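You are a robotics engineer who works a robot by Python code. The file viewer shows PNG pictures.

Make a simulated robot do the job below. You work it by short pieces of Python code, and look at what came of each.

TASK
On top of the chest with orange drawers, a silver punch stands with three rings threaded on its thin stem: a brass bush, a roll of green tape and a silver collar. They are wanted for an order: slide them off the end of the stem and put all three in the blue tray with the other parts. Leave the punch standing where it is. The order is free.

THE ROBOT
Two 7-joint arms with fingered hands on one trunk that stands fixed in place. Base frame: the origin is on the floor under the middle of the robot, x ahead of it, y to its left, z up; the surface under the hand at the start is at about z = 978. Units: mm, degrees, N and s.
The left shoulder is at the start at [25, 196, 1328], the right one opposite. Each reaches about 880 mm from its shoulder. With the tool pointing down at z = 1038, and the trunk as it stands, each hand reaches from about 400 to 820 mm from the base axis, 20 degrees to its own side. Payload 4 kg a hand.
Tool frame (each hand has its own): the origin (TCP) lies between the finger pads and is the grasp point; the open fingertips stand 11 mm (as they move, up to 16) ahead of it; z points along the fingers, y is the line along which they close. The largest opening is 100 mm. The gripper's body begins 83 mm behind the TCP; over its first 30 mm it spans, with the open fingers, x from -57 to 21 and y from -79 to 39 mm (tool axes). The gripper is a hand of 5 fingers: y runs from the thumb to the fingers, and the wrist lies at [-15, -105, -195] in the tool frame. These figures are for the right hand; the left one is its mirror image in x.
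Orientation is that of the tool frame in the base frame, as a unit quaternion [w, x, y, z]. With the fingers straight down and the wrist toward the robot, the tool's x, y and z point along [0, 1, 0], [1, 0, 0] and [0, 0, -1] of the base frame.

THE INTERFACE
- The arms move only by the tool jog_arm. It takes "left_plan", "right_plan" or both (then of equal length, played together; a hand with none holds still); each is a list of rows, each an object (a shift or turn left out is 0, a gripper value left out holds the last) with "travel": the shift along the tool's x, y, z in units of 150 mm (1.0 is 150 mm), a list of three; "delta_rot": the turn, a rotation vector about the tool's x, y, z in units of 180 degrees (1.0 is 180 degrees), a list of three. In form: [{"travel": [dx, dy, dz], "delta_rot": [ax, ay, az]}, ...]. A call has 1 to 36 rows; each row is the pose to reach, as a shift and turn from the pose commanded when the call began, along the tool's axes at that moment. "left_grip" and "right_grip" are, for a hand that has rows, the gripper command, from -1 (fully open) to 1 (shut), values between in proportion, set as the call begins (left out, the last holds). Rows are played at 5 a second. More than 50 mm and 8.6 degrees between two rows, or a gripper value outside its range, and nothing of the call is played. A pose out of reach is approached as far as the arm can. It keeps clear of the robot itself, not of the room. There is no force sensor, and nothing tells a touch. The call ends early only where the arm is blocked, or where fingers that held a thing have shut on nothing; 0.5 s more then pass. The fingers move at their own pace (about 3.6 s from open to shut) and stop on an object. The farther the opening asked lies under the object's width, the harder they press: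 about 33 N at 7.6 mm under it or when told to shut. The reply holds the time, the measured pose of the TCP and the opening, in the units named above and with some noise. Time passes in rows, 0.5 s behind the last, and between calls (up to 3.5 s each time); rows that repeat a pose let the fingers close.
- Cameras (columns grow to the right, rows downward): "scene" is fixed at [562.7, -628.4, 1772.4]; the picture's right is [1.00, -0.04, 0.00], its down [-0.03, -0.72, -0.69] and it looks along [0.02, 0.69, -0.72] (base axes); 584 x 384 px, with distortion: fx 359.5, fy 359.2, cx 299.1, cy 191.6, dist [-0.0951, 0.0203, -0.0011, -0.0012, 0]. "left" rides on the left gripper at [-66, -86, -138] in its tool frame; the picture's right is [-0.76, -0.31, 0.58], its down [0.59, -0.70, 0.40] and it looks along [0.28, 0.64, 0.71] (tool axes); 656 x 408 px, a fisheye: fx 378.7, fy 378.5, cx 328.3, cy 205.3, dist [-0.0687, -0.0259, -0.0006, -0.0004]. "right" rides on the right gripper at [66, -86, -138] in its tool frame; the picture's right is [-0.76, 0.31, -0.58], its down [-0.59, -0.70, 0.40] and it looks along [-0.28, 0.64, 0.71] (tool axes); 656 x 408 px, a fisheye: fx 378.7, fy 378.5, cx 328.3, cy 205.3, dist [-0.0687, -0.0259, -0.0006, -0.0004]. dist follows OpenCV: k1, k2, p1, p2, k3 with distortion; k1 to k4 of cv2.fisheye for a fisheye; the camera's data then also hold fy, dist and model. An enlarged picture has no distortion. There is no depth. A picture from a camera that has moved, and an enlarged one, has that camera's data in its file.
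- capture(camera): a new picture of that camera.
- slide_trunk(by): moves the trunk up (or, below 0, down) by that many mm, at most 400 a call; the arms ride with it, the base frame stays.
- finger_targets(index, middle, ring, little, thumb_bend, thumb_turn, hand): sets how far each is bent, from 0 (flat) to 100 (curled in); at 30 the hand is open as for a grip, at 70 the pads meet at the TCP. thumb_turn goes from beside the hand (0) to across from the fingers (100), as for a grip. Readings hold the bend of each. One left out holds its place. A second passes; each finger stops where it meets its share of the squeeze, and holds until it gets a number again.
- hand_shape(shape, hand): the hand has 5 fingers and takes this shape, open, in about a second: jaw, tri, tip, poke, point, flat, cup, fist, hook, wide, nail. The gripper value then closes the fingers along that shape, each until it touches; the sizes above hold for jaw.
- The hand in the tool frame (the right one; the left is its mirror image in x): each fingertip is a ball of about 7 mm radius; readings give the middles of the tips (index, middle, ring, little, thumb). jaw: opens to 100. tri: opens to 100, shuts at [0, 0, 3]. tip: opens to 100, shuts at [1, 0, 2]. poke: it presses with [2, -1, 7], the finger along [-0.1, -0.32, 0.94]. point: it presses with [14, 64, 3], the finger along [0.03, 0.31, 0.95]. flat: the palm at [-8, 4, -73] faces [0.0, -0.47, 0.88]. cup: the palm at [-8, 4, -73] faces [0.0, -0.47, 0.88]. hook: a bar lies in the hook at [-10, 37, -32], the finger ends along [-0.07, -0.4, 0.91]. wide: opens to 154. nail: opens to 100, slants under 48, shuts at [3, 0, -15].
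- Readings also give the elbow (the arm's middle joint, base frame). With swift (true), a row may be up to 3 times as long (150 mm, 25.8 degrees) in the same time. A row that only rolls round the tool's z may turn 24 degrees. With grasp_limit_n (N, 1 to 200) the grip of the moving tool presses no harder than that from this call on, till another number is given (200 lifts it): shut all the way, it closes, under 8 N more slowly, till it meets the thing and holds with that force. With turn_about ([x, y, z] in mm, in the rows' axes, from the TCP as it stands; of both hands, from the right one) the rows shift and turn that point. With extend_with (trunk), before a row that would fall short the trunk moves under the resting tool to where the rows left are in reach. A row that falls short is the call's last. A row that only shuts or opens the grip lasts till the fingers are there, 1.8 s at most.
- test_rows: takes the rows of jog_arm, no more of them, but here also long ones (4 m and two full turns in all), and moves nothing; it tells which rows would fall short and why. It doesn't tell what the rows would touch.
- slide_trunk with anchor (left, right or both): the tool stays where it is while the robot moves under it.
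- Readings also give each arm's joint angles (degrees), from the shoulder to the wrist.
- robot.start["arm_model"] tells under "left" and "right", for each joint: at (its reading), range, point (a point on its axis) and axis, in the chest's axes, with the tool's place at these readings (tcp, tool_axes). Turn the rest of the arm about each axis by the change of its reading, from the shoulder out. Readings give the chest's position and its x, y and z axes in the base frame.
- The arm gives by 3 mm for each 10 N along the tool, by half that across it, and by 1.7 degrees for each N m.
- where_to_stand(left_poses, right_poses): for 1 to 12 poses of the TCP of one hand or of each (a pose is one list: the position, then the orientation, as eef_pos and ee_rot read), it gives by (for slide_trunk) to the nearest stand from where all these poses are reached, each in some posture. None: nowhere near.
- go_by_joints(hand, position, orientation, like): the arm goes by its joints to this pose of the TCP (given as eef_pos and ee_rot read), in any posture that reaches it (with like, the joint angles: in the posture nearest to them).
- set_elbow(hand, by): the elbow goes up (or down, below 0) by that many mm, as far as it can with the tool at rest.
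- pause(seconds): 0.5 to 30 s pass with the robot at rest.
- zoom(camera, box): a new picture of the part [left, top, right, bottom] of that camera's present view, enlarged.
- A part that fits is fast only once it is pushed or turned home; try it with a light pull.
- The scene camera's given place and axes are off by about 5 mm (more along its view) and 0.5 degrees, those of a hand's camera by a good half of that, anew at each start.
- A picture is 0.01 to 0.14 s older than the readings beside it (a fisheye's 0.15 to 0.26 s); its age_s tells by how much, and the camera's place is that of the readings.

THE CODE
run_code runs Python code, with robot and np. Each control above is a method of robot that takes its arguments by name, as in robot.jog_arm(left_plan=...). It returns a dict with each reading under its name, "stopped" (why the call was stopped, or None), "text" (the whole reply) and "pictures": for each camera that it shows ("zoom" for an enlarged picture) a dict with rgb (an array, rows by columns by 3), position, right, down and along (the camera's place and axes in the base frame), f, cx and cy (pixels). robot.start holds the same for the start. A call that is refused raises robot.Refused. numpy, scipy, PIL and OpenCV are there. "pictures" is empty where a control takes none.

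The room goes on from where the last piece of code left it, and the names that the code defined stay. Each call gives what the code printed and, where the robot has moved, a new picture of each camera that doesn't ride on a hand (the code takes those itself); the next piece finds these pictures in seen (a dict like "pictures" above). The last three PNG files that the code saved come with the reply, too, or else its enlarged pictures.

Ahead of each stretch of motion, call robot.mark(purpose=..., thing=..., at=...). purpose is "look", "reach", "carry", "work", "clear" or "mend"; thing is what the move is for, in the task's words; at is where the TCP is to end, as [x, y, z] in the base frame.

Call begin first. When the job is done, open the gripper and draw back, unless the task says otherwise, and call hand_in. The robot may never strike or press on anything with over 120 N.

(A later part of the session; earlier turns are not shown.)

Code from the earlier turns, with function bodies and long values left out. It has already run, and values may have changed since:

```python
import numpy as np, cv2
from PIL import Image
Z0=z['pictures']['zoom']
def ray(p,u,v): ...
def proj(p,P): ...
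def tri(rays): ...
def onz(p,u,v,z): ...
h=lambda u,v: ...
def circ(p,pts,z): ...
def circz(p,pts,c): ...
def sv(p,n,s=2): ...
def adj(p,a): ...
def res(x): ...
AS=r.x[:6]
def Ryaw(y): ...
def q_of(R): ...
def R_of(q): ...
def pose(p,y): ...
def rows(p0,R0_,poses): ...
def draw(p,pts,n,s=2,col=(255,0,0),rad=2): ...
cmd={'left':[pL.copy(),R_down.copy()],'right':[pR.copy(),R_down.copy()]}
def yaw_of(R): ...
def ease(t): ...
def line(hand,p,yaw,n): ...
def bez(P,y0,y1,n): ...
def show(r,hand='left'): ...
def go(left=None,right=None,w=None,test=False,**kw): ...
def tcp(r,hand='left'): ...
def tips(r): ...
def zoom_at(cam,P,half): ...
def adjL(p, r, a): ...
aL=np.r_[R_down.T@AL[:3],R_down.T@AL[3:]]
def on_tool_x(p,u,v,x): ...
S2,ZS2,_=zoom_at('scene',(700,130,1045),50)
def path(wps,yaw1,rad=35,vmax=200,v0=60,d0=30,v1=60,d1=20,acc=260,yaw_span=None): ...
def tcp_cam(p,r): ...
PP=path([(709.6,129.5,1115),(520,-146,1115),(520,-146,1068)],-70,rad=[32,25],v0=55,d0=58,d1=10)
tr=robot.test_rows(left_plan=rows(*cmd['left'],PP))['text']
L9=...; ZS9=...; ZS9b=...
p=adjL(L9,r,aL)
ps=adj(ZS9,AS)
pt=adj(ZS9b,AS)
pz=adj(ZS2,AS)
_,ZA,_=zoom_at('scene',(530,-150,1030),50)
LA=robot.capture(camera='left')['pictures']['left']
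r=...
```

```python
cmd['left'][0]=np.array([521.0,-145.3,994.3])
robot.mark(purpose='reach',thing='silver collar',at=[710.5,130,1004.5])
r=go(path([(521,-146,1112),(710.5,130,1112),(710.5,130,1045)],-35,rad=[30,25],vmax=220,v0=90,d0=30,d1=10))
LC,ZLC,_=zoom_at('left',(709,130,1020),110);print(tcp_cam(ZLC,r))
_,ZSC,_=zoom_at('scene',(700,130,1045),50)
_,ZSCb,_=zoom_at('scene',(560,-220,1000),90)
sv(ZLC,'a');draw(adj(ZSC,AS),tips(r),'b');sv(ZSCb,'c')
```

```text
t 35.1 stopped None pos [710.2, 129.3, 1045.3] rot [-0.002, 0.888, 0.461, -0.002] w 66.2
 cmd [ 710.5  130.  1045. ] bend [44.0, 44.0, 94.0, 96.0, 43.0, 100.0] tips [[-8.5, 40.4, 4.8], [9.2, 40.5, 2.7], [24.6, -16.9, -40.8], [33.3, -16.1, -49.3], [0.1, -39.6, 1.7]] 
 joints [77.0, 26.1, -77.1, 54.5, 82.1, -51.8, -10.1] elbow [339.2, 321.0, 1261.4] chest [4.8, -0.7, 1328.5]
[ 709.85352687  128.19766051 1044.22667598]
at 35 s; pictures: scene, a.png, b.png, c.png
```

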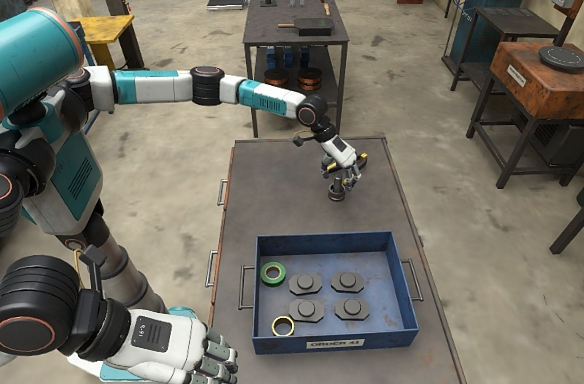

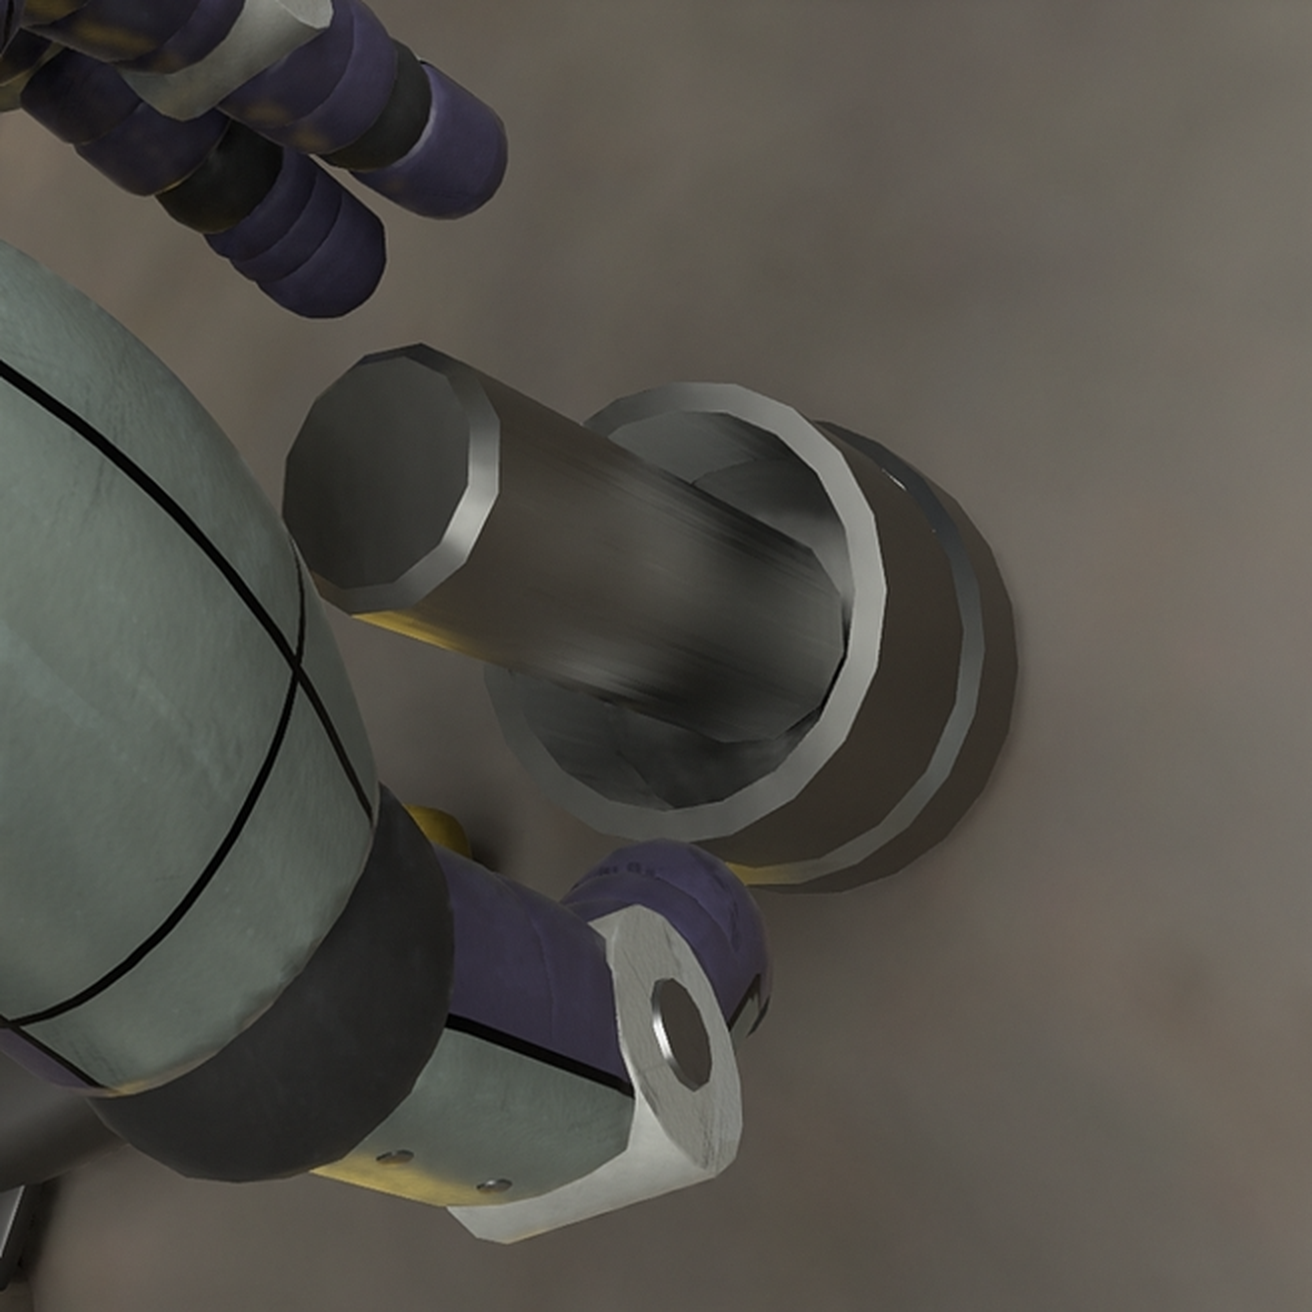

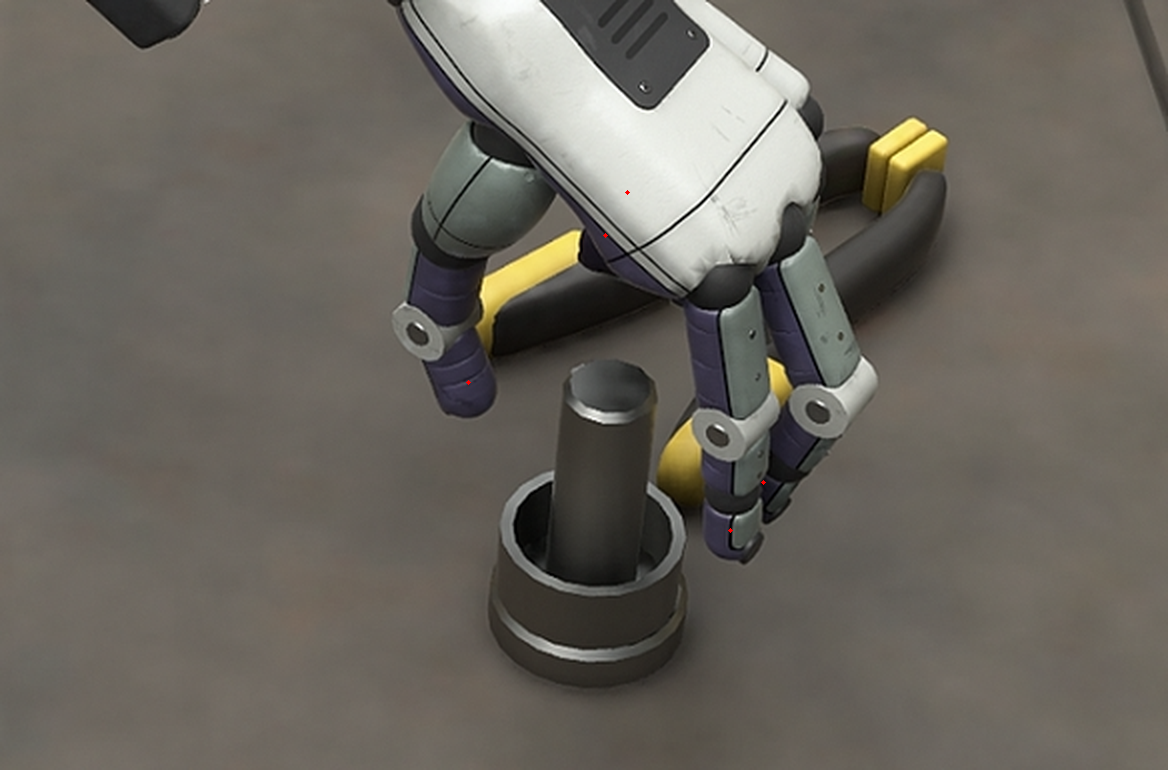

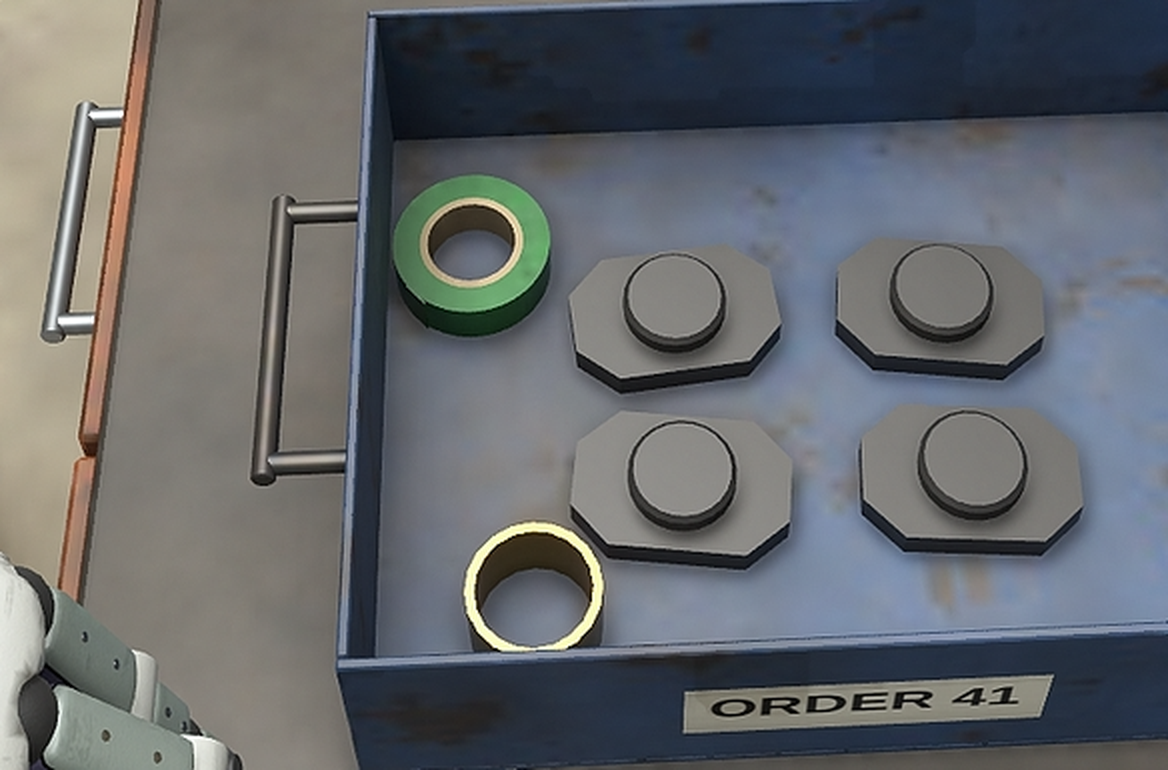

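```python
p=adjL(ZLC,r,aL)
cc=circ(p,[(621,400),(677,383),(738,385),(795,408),(843,454),(876,517),(887,592),(877,668),(845,739),(795,797),(735,833),(610,835)],1009.5)[0];print('collar',cc)
print('tape in tray',circ(adj(ZSCb,AS),[(393,243),(472,175),(551,238),(470,309),(418,193),(528,193),(415,288),(528,288)],1001))
assert np.linalg.norm(cc[:2]-[708.5,130.2])<2
cmd['left'][0]=np.array([710.0,128.8,1044.8])
robot.mark(purpose='reach',thing='silver collar',at=[710,129.8,1005.5])
r=go(line('left',(710,129.8,1005.5),-35,6))
assert not r['stopped']
r=go([tuple(cmd['left'])],w=0,grasp_limit_n=12)
LD,ZLD,_=zoom_at('left',(709,130,1015),125);print(tcp_cam(ZLD,r))
_,ZSD,_=zoom_at('scene',(700,130,1025),45)
sv(ZLD,'b',1.5);draw(adj(ZSD,AS),tips(r),'c');print(tips(r).round(1))
```

```text
collar [708.9 130.1  23.9]
tape in tray (array([ 519. , -145.5,   30.8]), np.float64(0.73))
t 36.7 stopped None pos [709.1, 131.2, 1005.1] rot [-0.001, 0.888, 0.46, -0.001] w 66.2
 cmd [ 710.   129.8 1005.5] bend [44.0, 44.0, 94.0, 96.0, 43.0, 100.0] tips [[-8.5, 40.4, 4.8], [9.2, 40.5, 2.7], [24.6, -16.9, -40.8], [33.3, -16.1, -49.3], [0.1, -39.6, 1.7]] 
 joints [73.5, 24.8, -76.6, 51.5, 81.6, -48.7, -12.7] elbow [335.5, 313.4, 1238.1] chest [4.6, -0.3, 1328.5]
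t 38.6 stopped None pos [710.8, 131.4, 1006.3] rot [-0.001, 0.888, 0.46, -0.001] w 40.4
 cmd [ 710.   129.8 1005.5] bend [57.0, 56.0, 97.0, 100.0, 54.0, 100.0] tips [[-8.6, 23.8, 3.0], [8.6, 25.1, 4.0], [23.0, -17.5, -45.9], [31.1, -16.9, -54.7], [0.0, -31.5, 3.7]] 
 joints [73.6, 24.7, -76.6, 51.3, 81.7, -48.7, -12.8] elbow [335.5, 313.4, 1238.1] chest [4.8, -0.6, 1328.5]
[ 709.83404363  129.08800395 1006.11256077]
[[ 725.3  110.6 1003.2]
 [ 736.3  123.9 1002.2]
 [ 709.9  160.2 1052.2]
 [ 715.1  166.5 1061. ]
 [ 685.1  149.6 1002.7]]
at 39 s; pictures: scene, b.png, c.png
```

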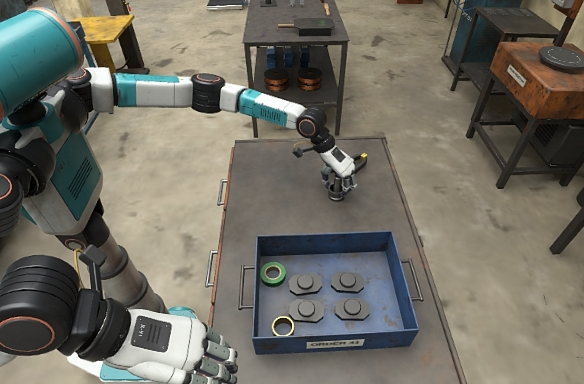

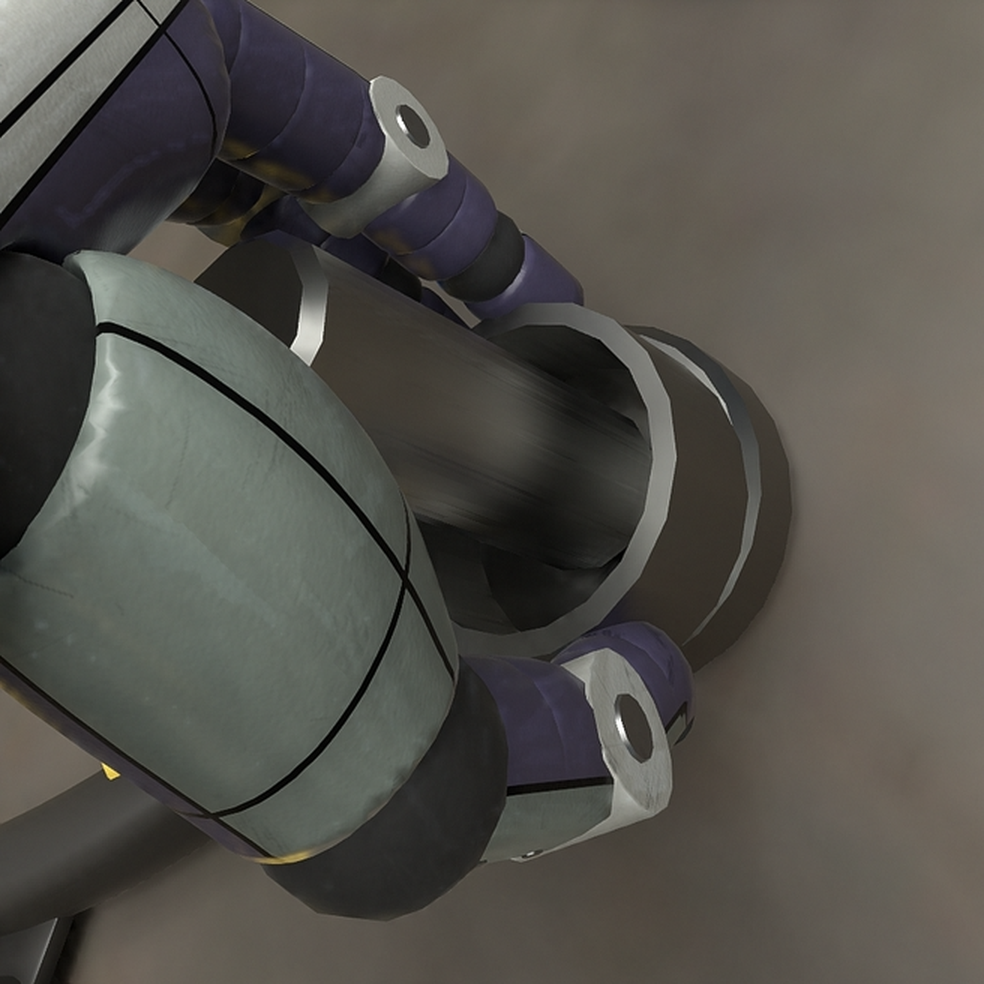

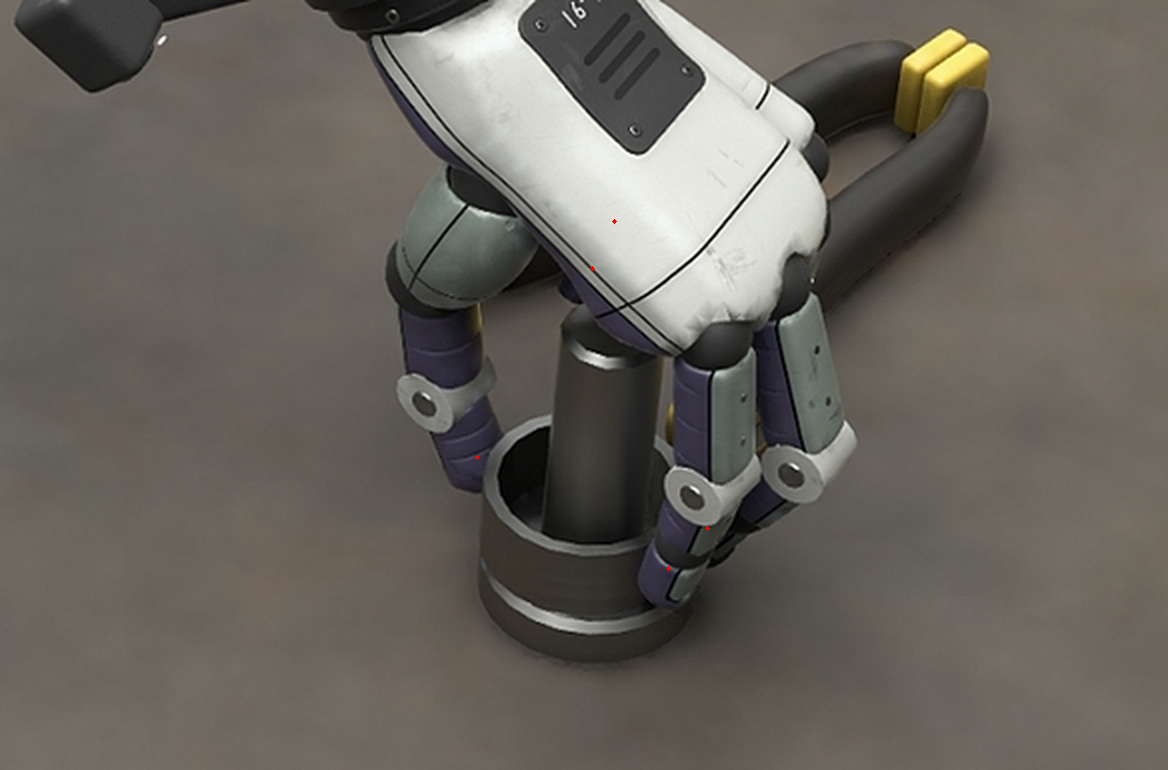

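```python
cmd['left'][0]=np.array([710.0,130.3,1005.8])
PP=path([(711.2,129.6,1120),(515,-224,1120),(515,-224,1072)],-95,rad=[32,25],v0=60,d0=78,d1=10)
tr=robot.test_rows(left_plan=rows(*cmd['left'],PP+[((514,-224,998),Ryaw(-95))]))['text'];print(len(PP),tr)
if tr.startswith('every'):
    robot.mark(purpose='carry',thing='silver collar',at=[514,-224,999])
    r=go(PP)
    LE=robot.capture(camera='left')['pictures']['left'];print(tcp_cam(LE,r))
    _,ZSE,_=zoom_at('scene',(530,-230,1040),65)
    _,ZSEb,_=zoom_at('scene',(705,125,1020),30)
    sv(LE,'a');draw(adj(ZSE,AS),tips(r),'b');sv(ZSEb,'c')
```

```text
22 every row is in reach
left fingertips at the last pose, as now bent (base frame): [[503.0, -247.0, 995.0], [521.0, -249.0, 995.0], [539.0, -207.0, 1045.0], [546.0, -209.0, 1053.0], [517.0, -193.0, 996.0]]
t 43.5 stopped None pos [514.5, -223.0, 1072.5] rot [-0.001, 0.999, -0.043, -0.001] w 39.1
 cmd [ 515. -224. 1072.] bend [56.0, 56.0, 100.0, 100.0, 55.0, 100.0] tips [[-8.6, 23.8, 3.0], [9.2, 23.8, 4.0], [22.1, -19.7, -54.6], [31.7, -16.9, -63.5], [0.0, -31.5, 3.7]] 
 joints [81.5, -3.7, -85.2, 58.1, 102.0, -59.7, -39.8] elbow [360.6, 143.7, 1275.4] chest [4.7, -0.7, 1328.5]
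[ 512.58755776 -222.57744266 1071.90023523]
at 44 s; pictures: scene, a.png, b.png, c.png
```

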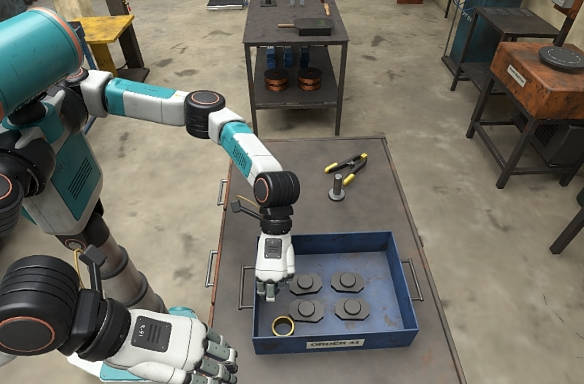

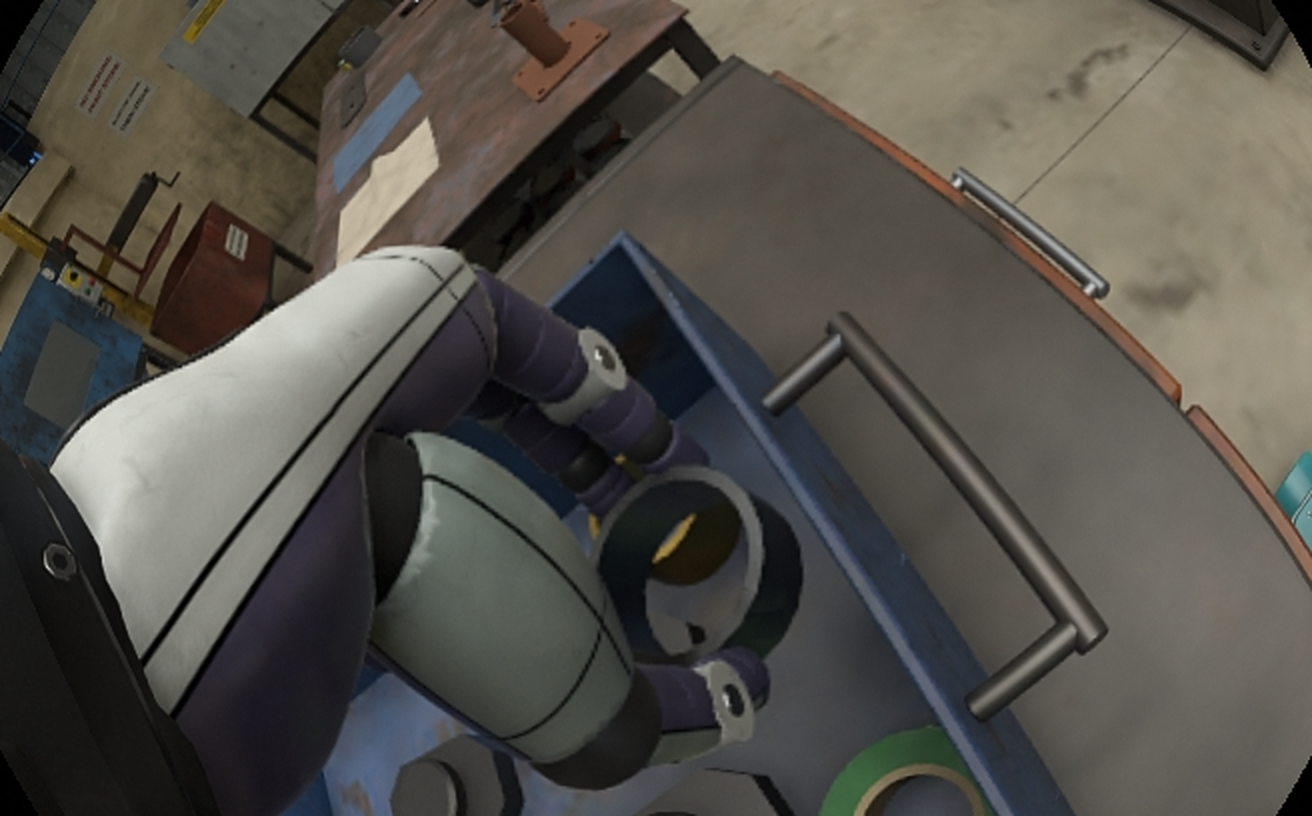

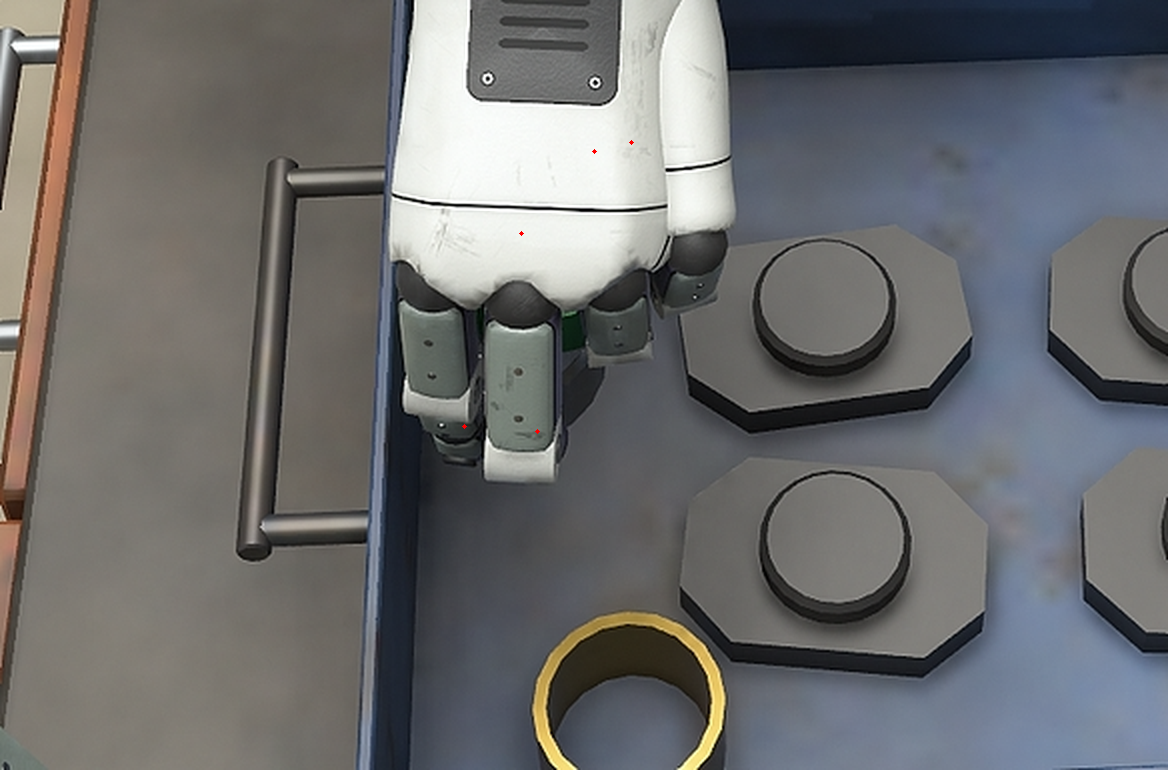

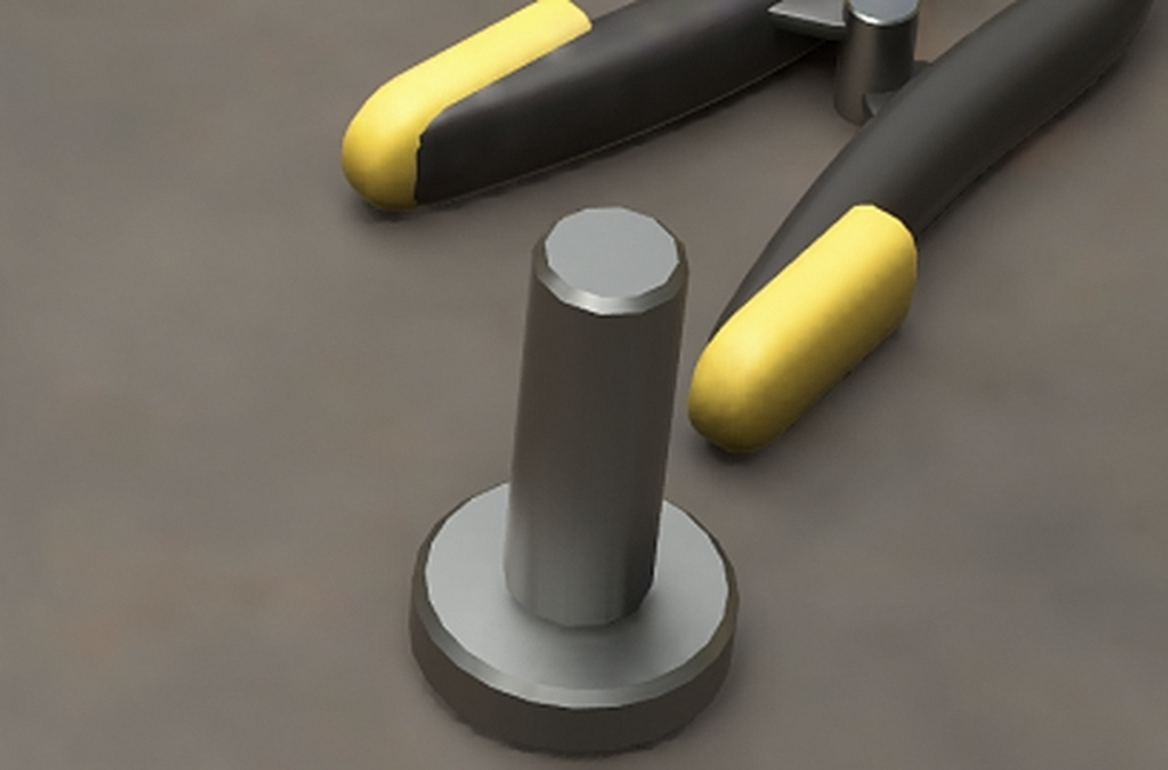

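```python
ps=adj(ZSE,AS);print('palm edge',onz(ps,*h(390,245),1145),'index',onz(ps,*h(402,400),1108))
cmd['left'][0]=np.array([513.3,-222.8,1072.2])
robot.mark(purpose='carry',thing='silver collar',at=[514.5,-223.7,998.5])
r=go(path([(514.5,-223.7,998.5)],-95,vmax=100,d0=0,v1=35,d1=10))
_,ZA,_=zoom_at('scene',(530,-220,1020),65);sv(ZA,'a')
if not r['stopped']:
    robot.mark(purpose='clear',thing='silver collar',at=[514.5,-223.7,998.5])
    r=go([tuple(cmd['left'])],w=54)
    _,ZB,_=zoom_at('scene',(530,-220,1020),65);sv(ZB,'b')
    _,ZC,_=zoom_at('right',(530,-220,1020),90);sv(ZC,'c',1.5)
```

```text
palm edge [ 492.01037599 -240.38468396 1145.        ] index [ 492.35246699 -259.38098493 1108.        ]
t 45.4 stopped None pos [514.4, -223.6, 998.1] rot [-0.001, 0.999, -0.043, -0.001] w 39.1
 cmd [ 514.5 -223.7  998.5] bend [56.0, 56.0, 100.0, 100.0, 55.0, 100.0] tips [[-8.6, 23.8, 3.0], [9.2, 23.8, 4.0], [22.1, -19.7, -54.6], [31.7, -16.9, -63.5], [0.0, -31.5, 3.7]] 
 joints [74.2, -5.8, -85.8, 52.2, 99.1, -56.3, -45.7] elbow [348.9, 133.0, 1233.0] chest [4.8, -0.7, 1328.5]
t 46.9 stopped None pos [514.7, -224.0, 998.3] rot [0.0, 0.999, -0.043, -0.001] w 54.1
 cmd [ 514.5 -223.7  998.5] bend [48.0, 49.0, 96.0, 99.0, 48.0, 100.0] tips [[-8.8, 33.4, 4.1], [8.2, 32.9, 4.5], [24.5, -17.3, -43.4], [33.4, -17.1, -54.2], [0.1, -36.0, 3.2]] 
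 joints [74.2, -6.0, -85.8, 52.0, 99.1, -56.3, -45.9] elbow [349.3, 130.9, 1235.2] chest [4.7, -0.7, 1328.5]
at 47 s; pictures: scene, a.png, b.png, c.png
```

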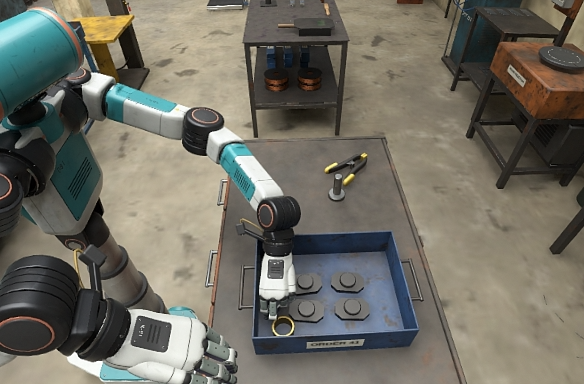

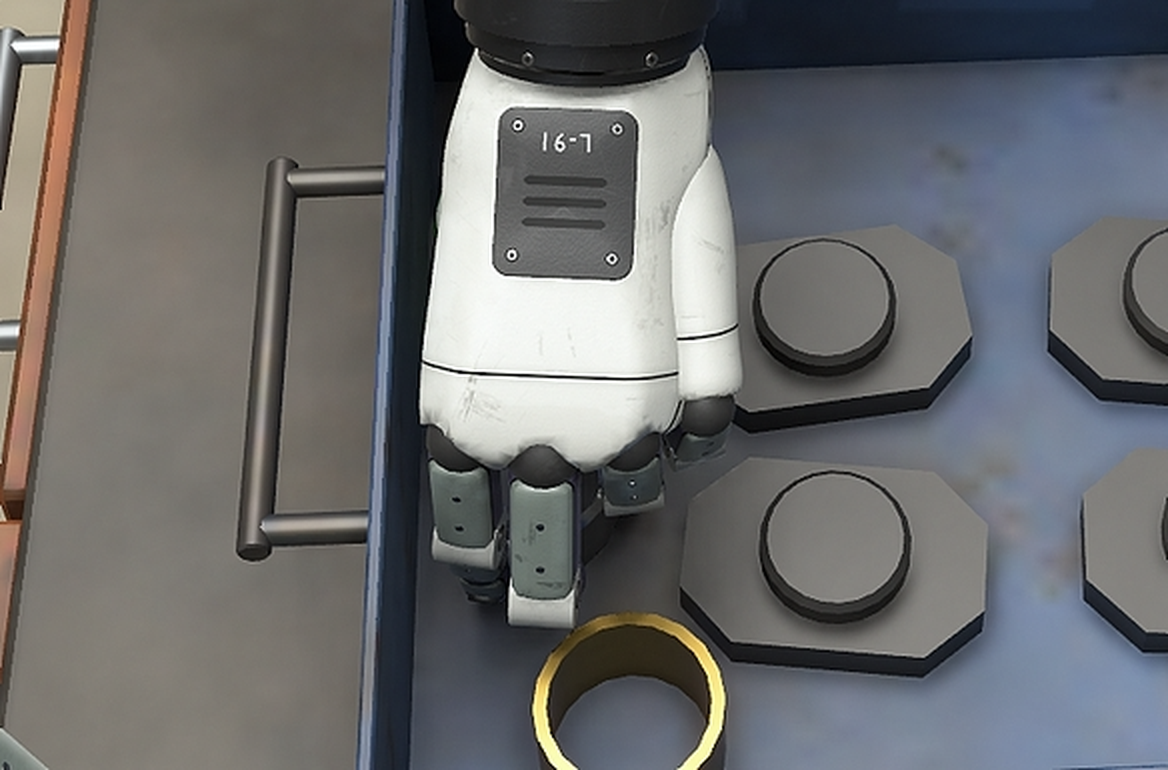

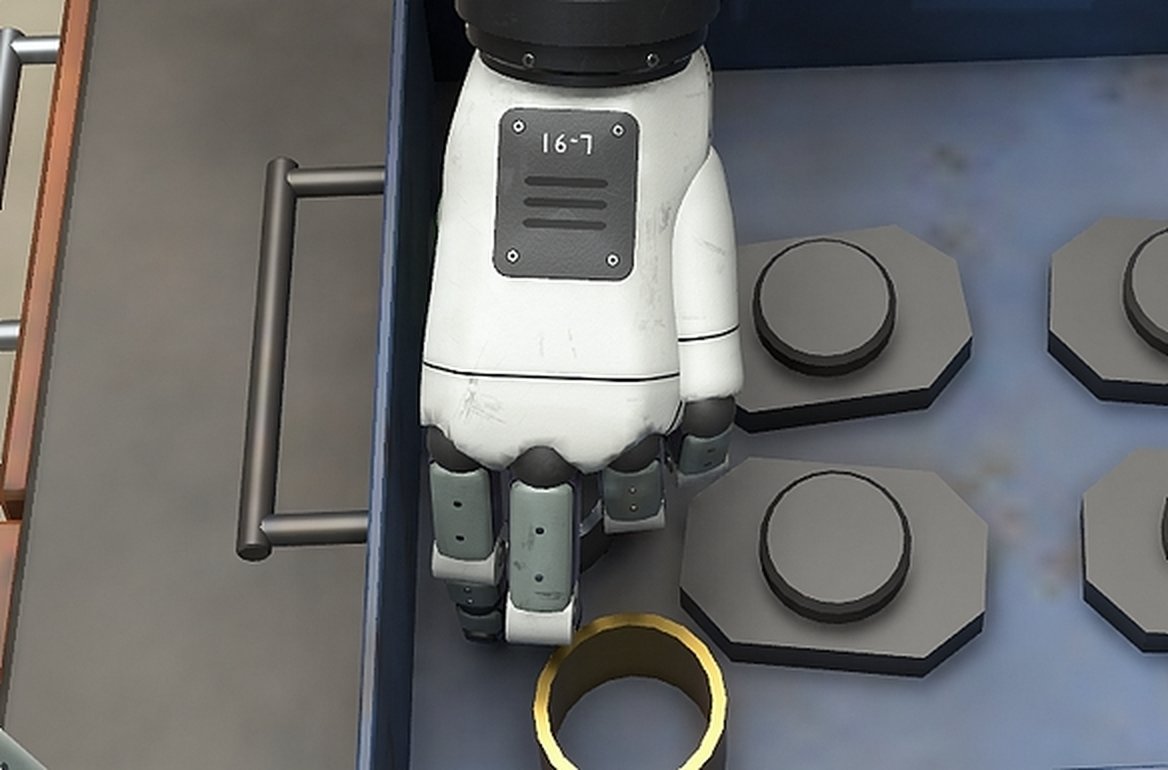

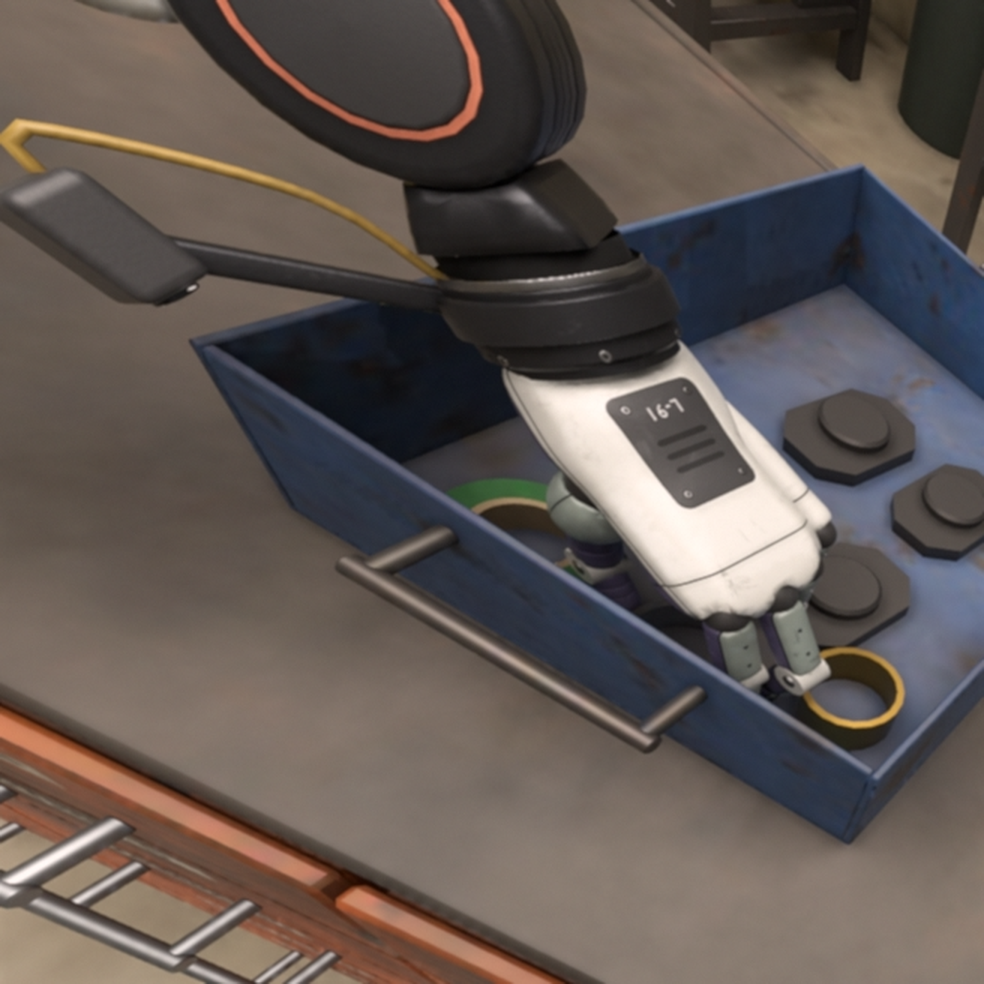

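```python
robot.mark(purpose='clear',thing='silver collar',at=[520,0,1200])
r=go(path([(515,-223,1100)],-95,vmax=150,v0=70,d0=25,d1=0))
r=go(bez([cmd['left'][0],(515,-200,1195),(520,0,1200)],-95,-55,10),w=100)
F1=robot.zoom(camera='scene',box=[228,220,432,360])['pictures']['zoom']
F2=robot.zoom(camera='scene',box=[305,140,385,215])['pictures']['zoom']
sv(F1,'a');Image.fromarray(np.hstack([Z0['rgb'],F2['rgb']])).save('b.png')
```

```text
t 48.8 stopped None pos [515.9, -223.9, 1098.8] rot [-0.001, 0.999, -0.043, -0.001] w 54.7
 cmd [ 515. -223. 1100.] bend [48.0, 48.0, 93.0, 96.0, 48.0, 100.0] tips [[-8.8, 33.4, 4.1], [8.1, 33.3, 3.7], [23.8, -15.5, -40.5], [33.0, -15.6, -48.6], [-0.2, -35.2, 2.8]] 
 joints [83.8, -3.7, -83.8, 58.2, 102.7, -61.9, -38.8] elbow [363.8, 142.5, 1287.0] chest [4.7, -0.7, 1328.5]
t 51.2 stopped None pos [521.4, 0.5, 1200.4] rot [0.003, 0.954, 0.3, -0.001] w 99.9
 cmd [ 520.    0. 1200.] bend [30.0, 30.0, 93.0, 96.0, 27.0, 98.0] tips [[-9.2, 56.2, 0.2], [8.9, 56.8, 4.1], [23.8, -15.5, -40.5], [33.0, -15.6, -48.6], [0.0, -58.0, 3.0]] 
 joints [97.8, 35.7, -87.9, 101.5, 89.1, -58.4, 12.9] elbow [318.2, 372.6, 1364.7] chest [4.2, 0.2, 1326.8]
at 51 s; pictures: scene, a.png, b.png
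```

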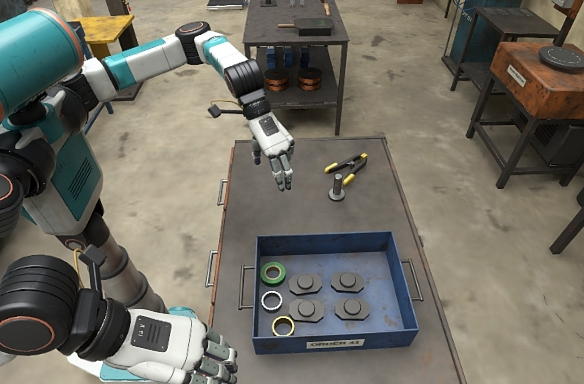

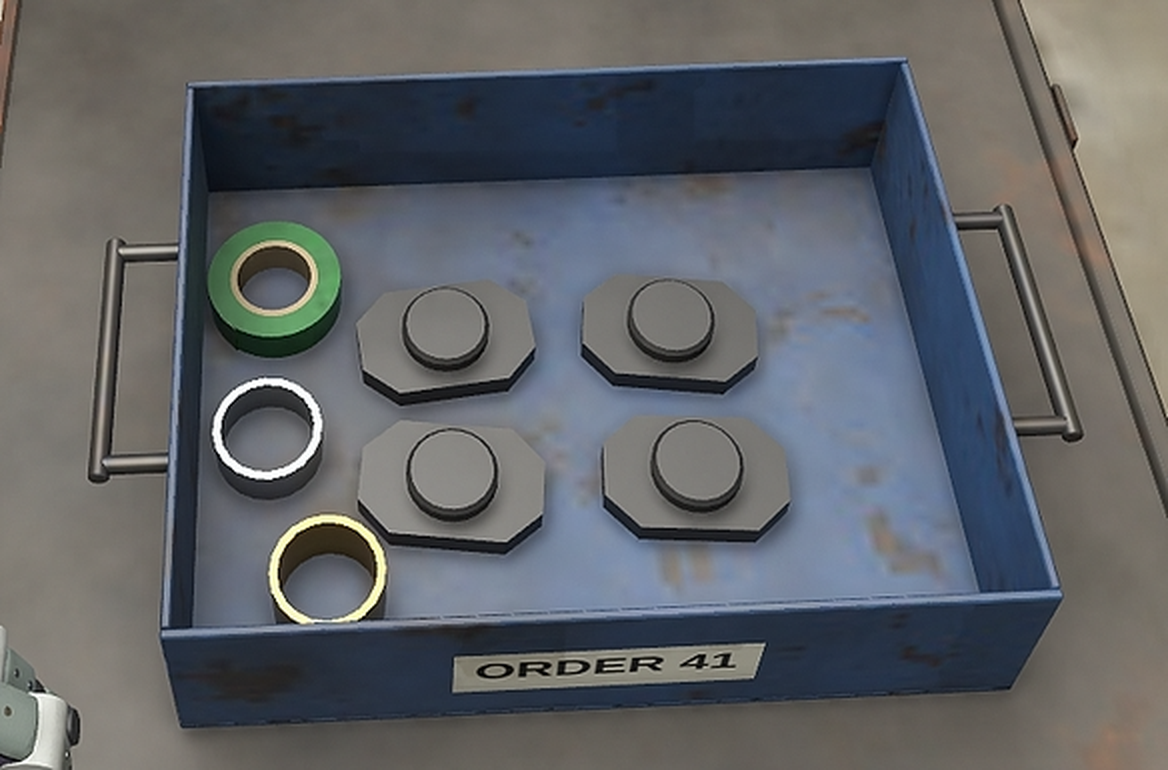

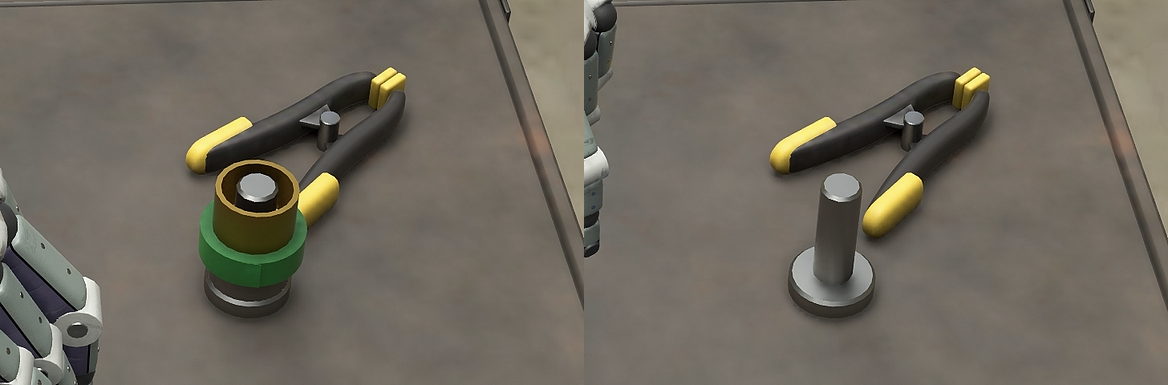

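Request:
hand_in()

```text
Handed in.
```

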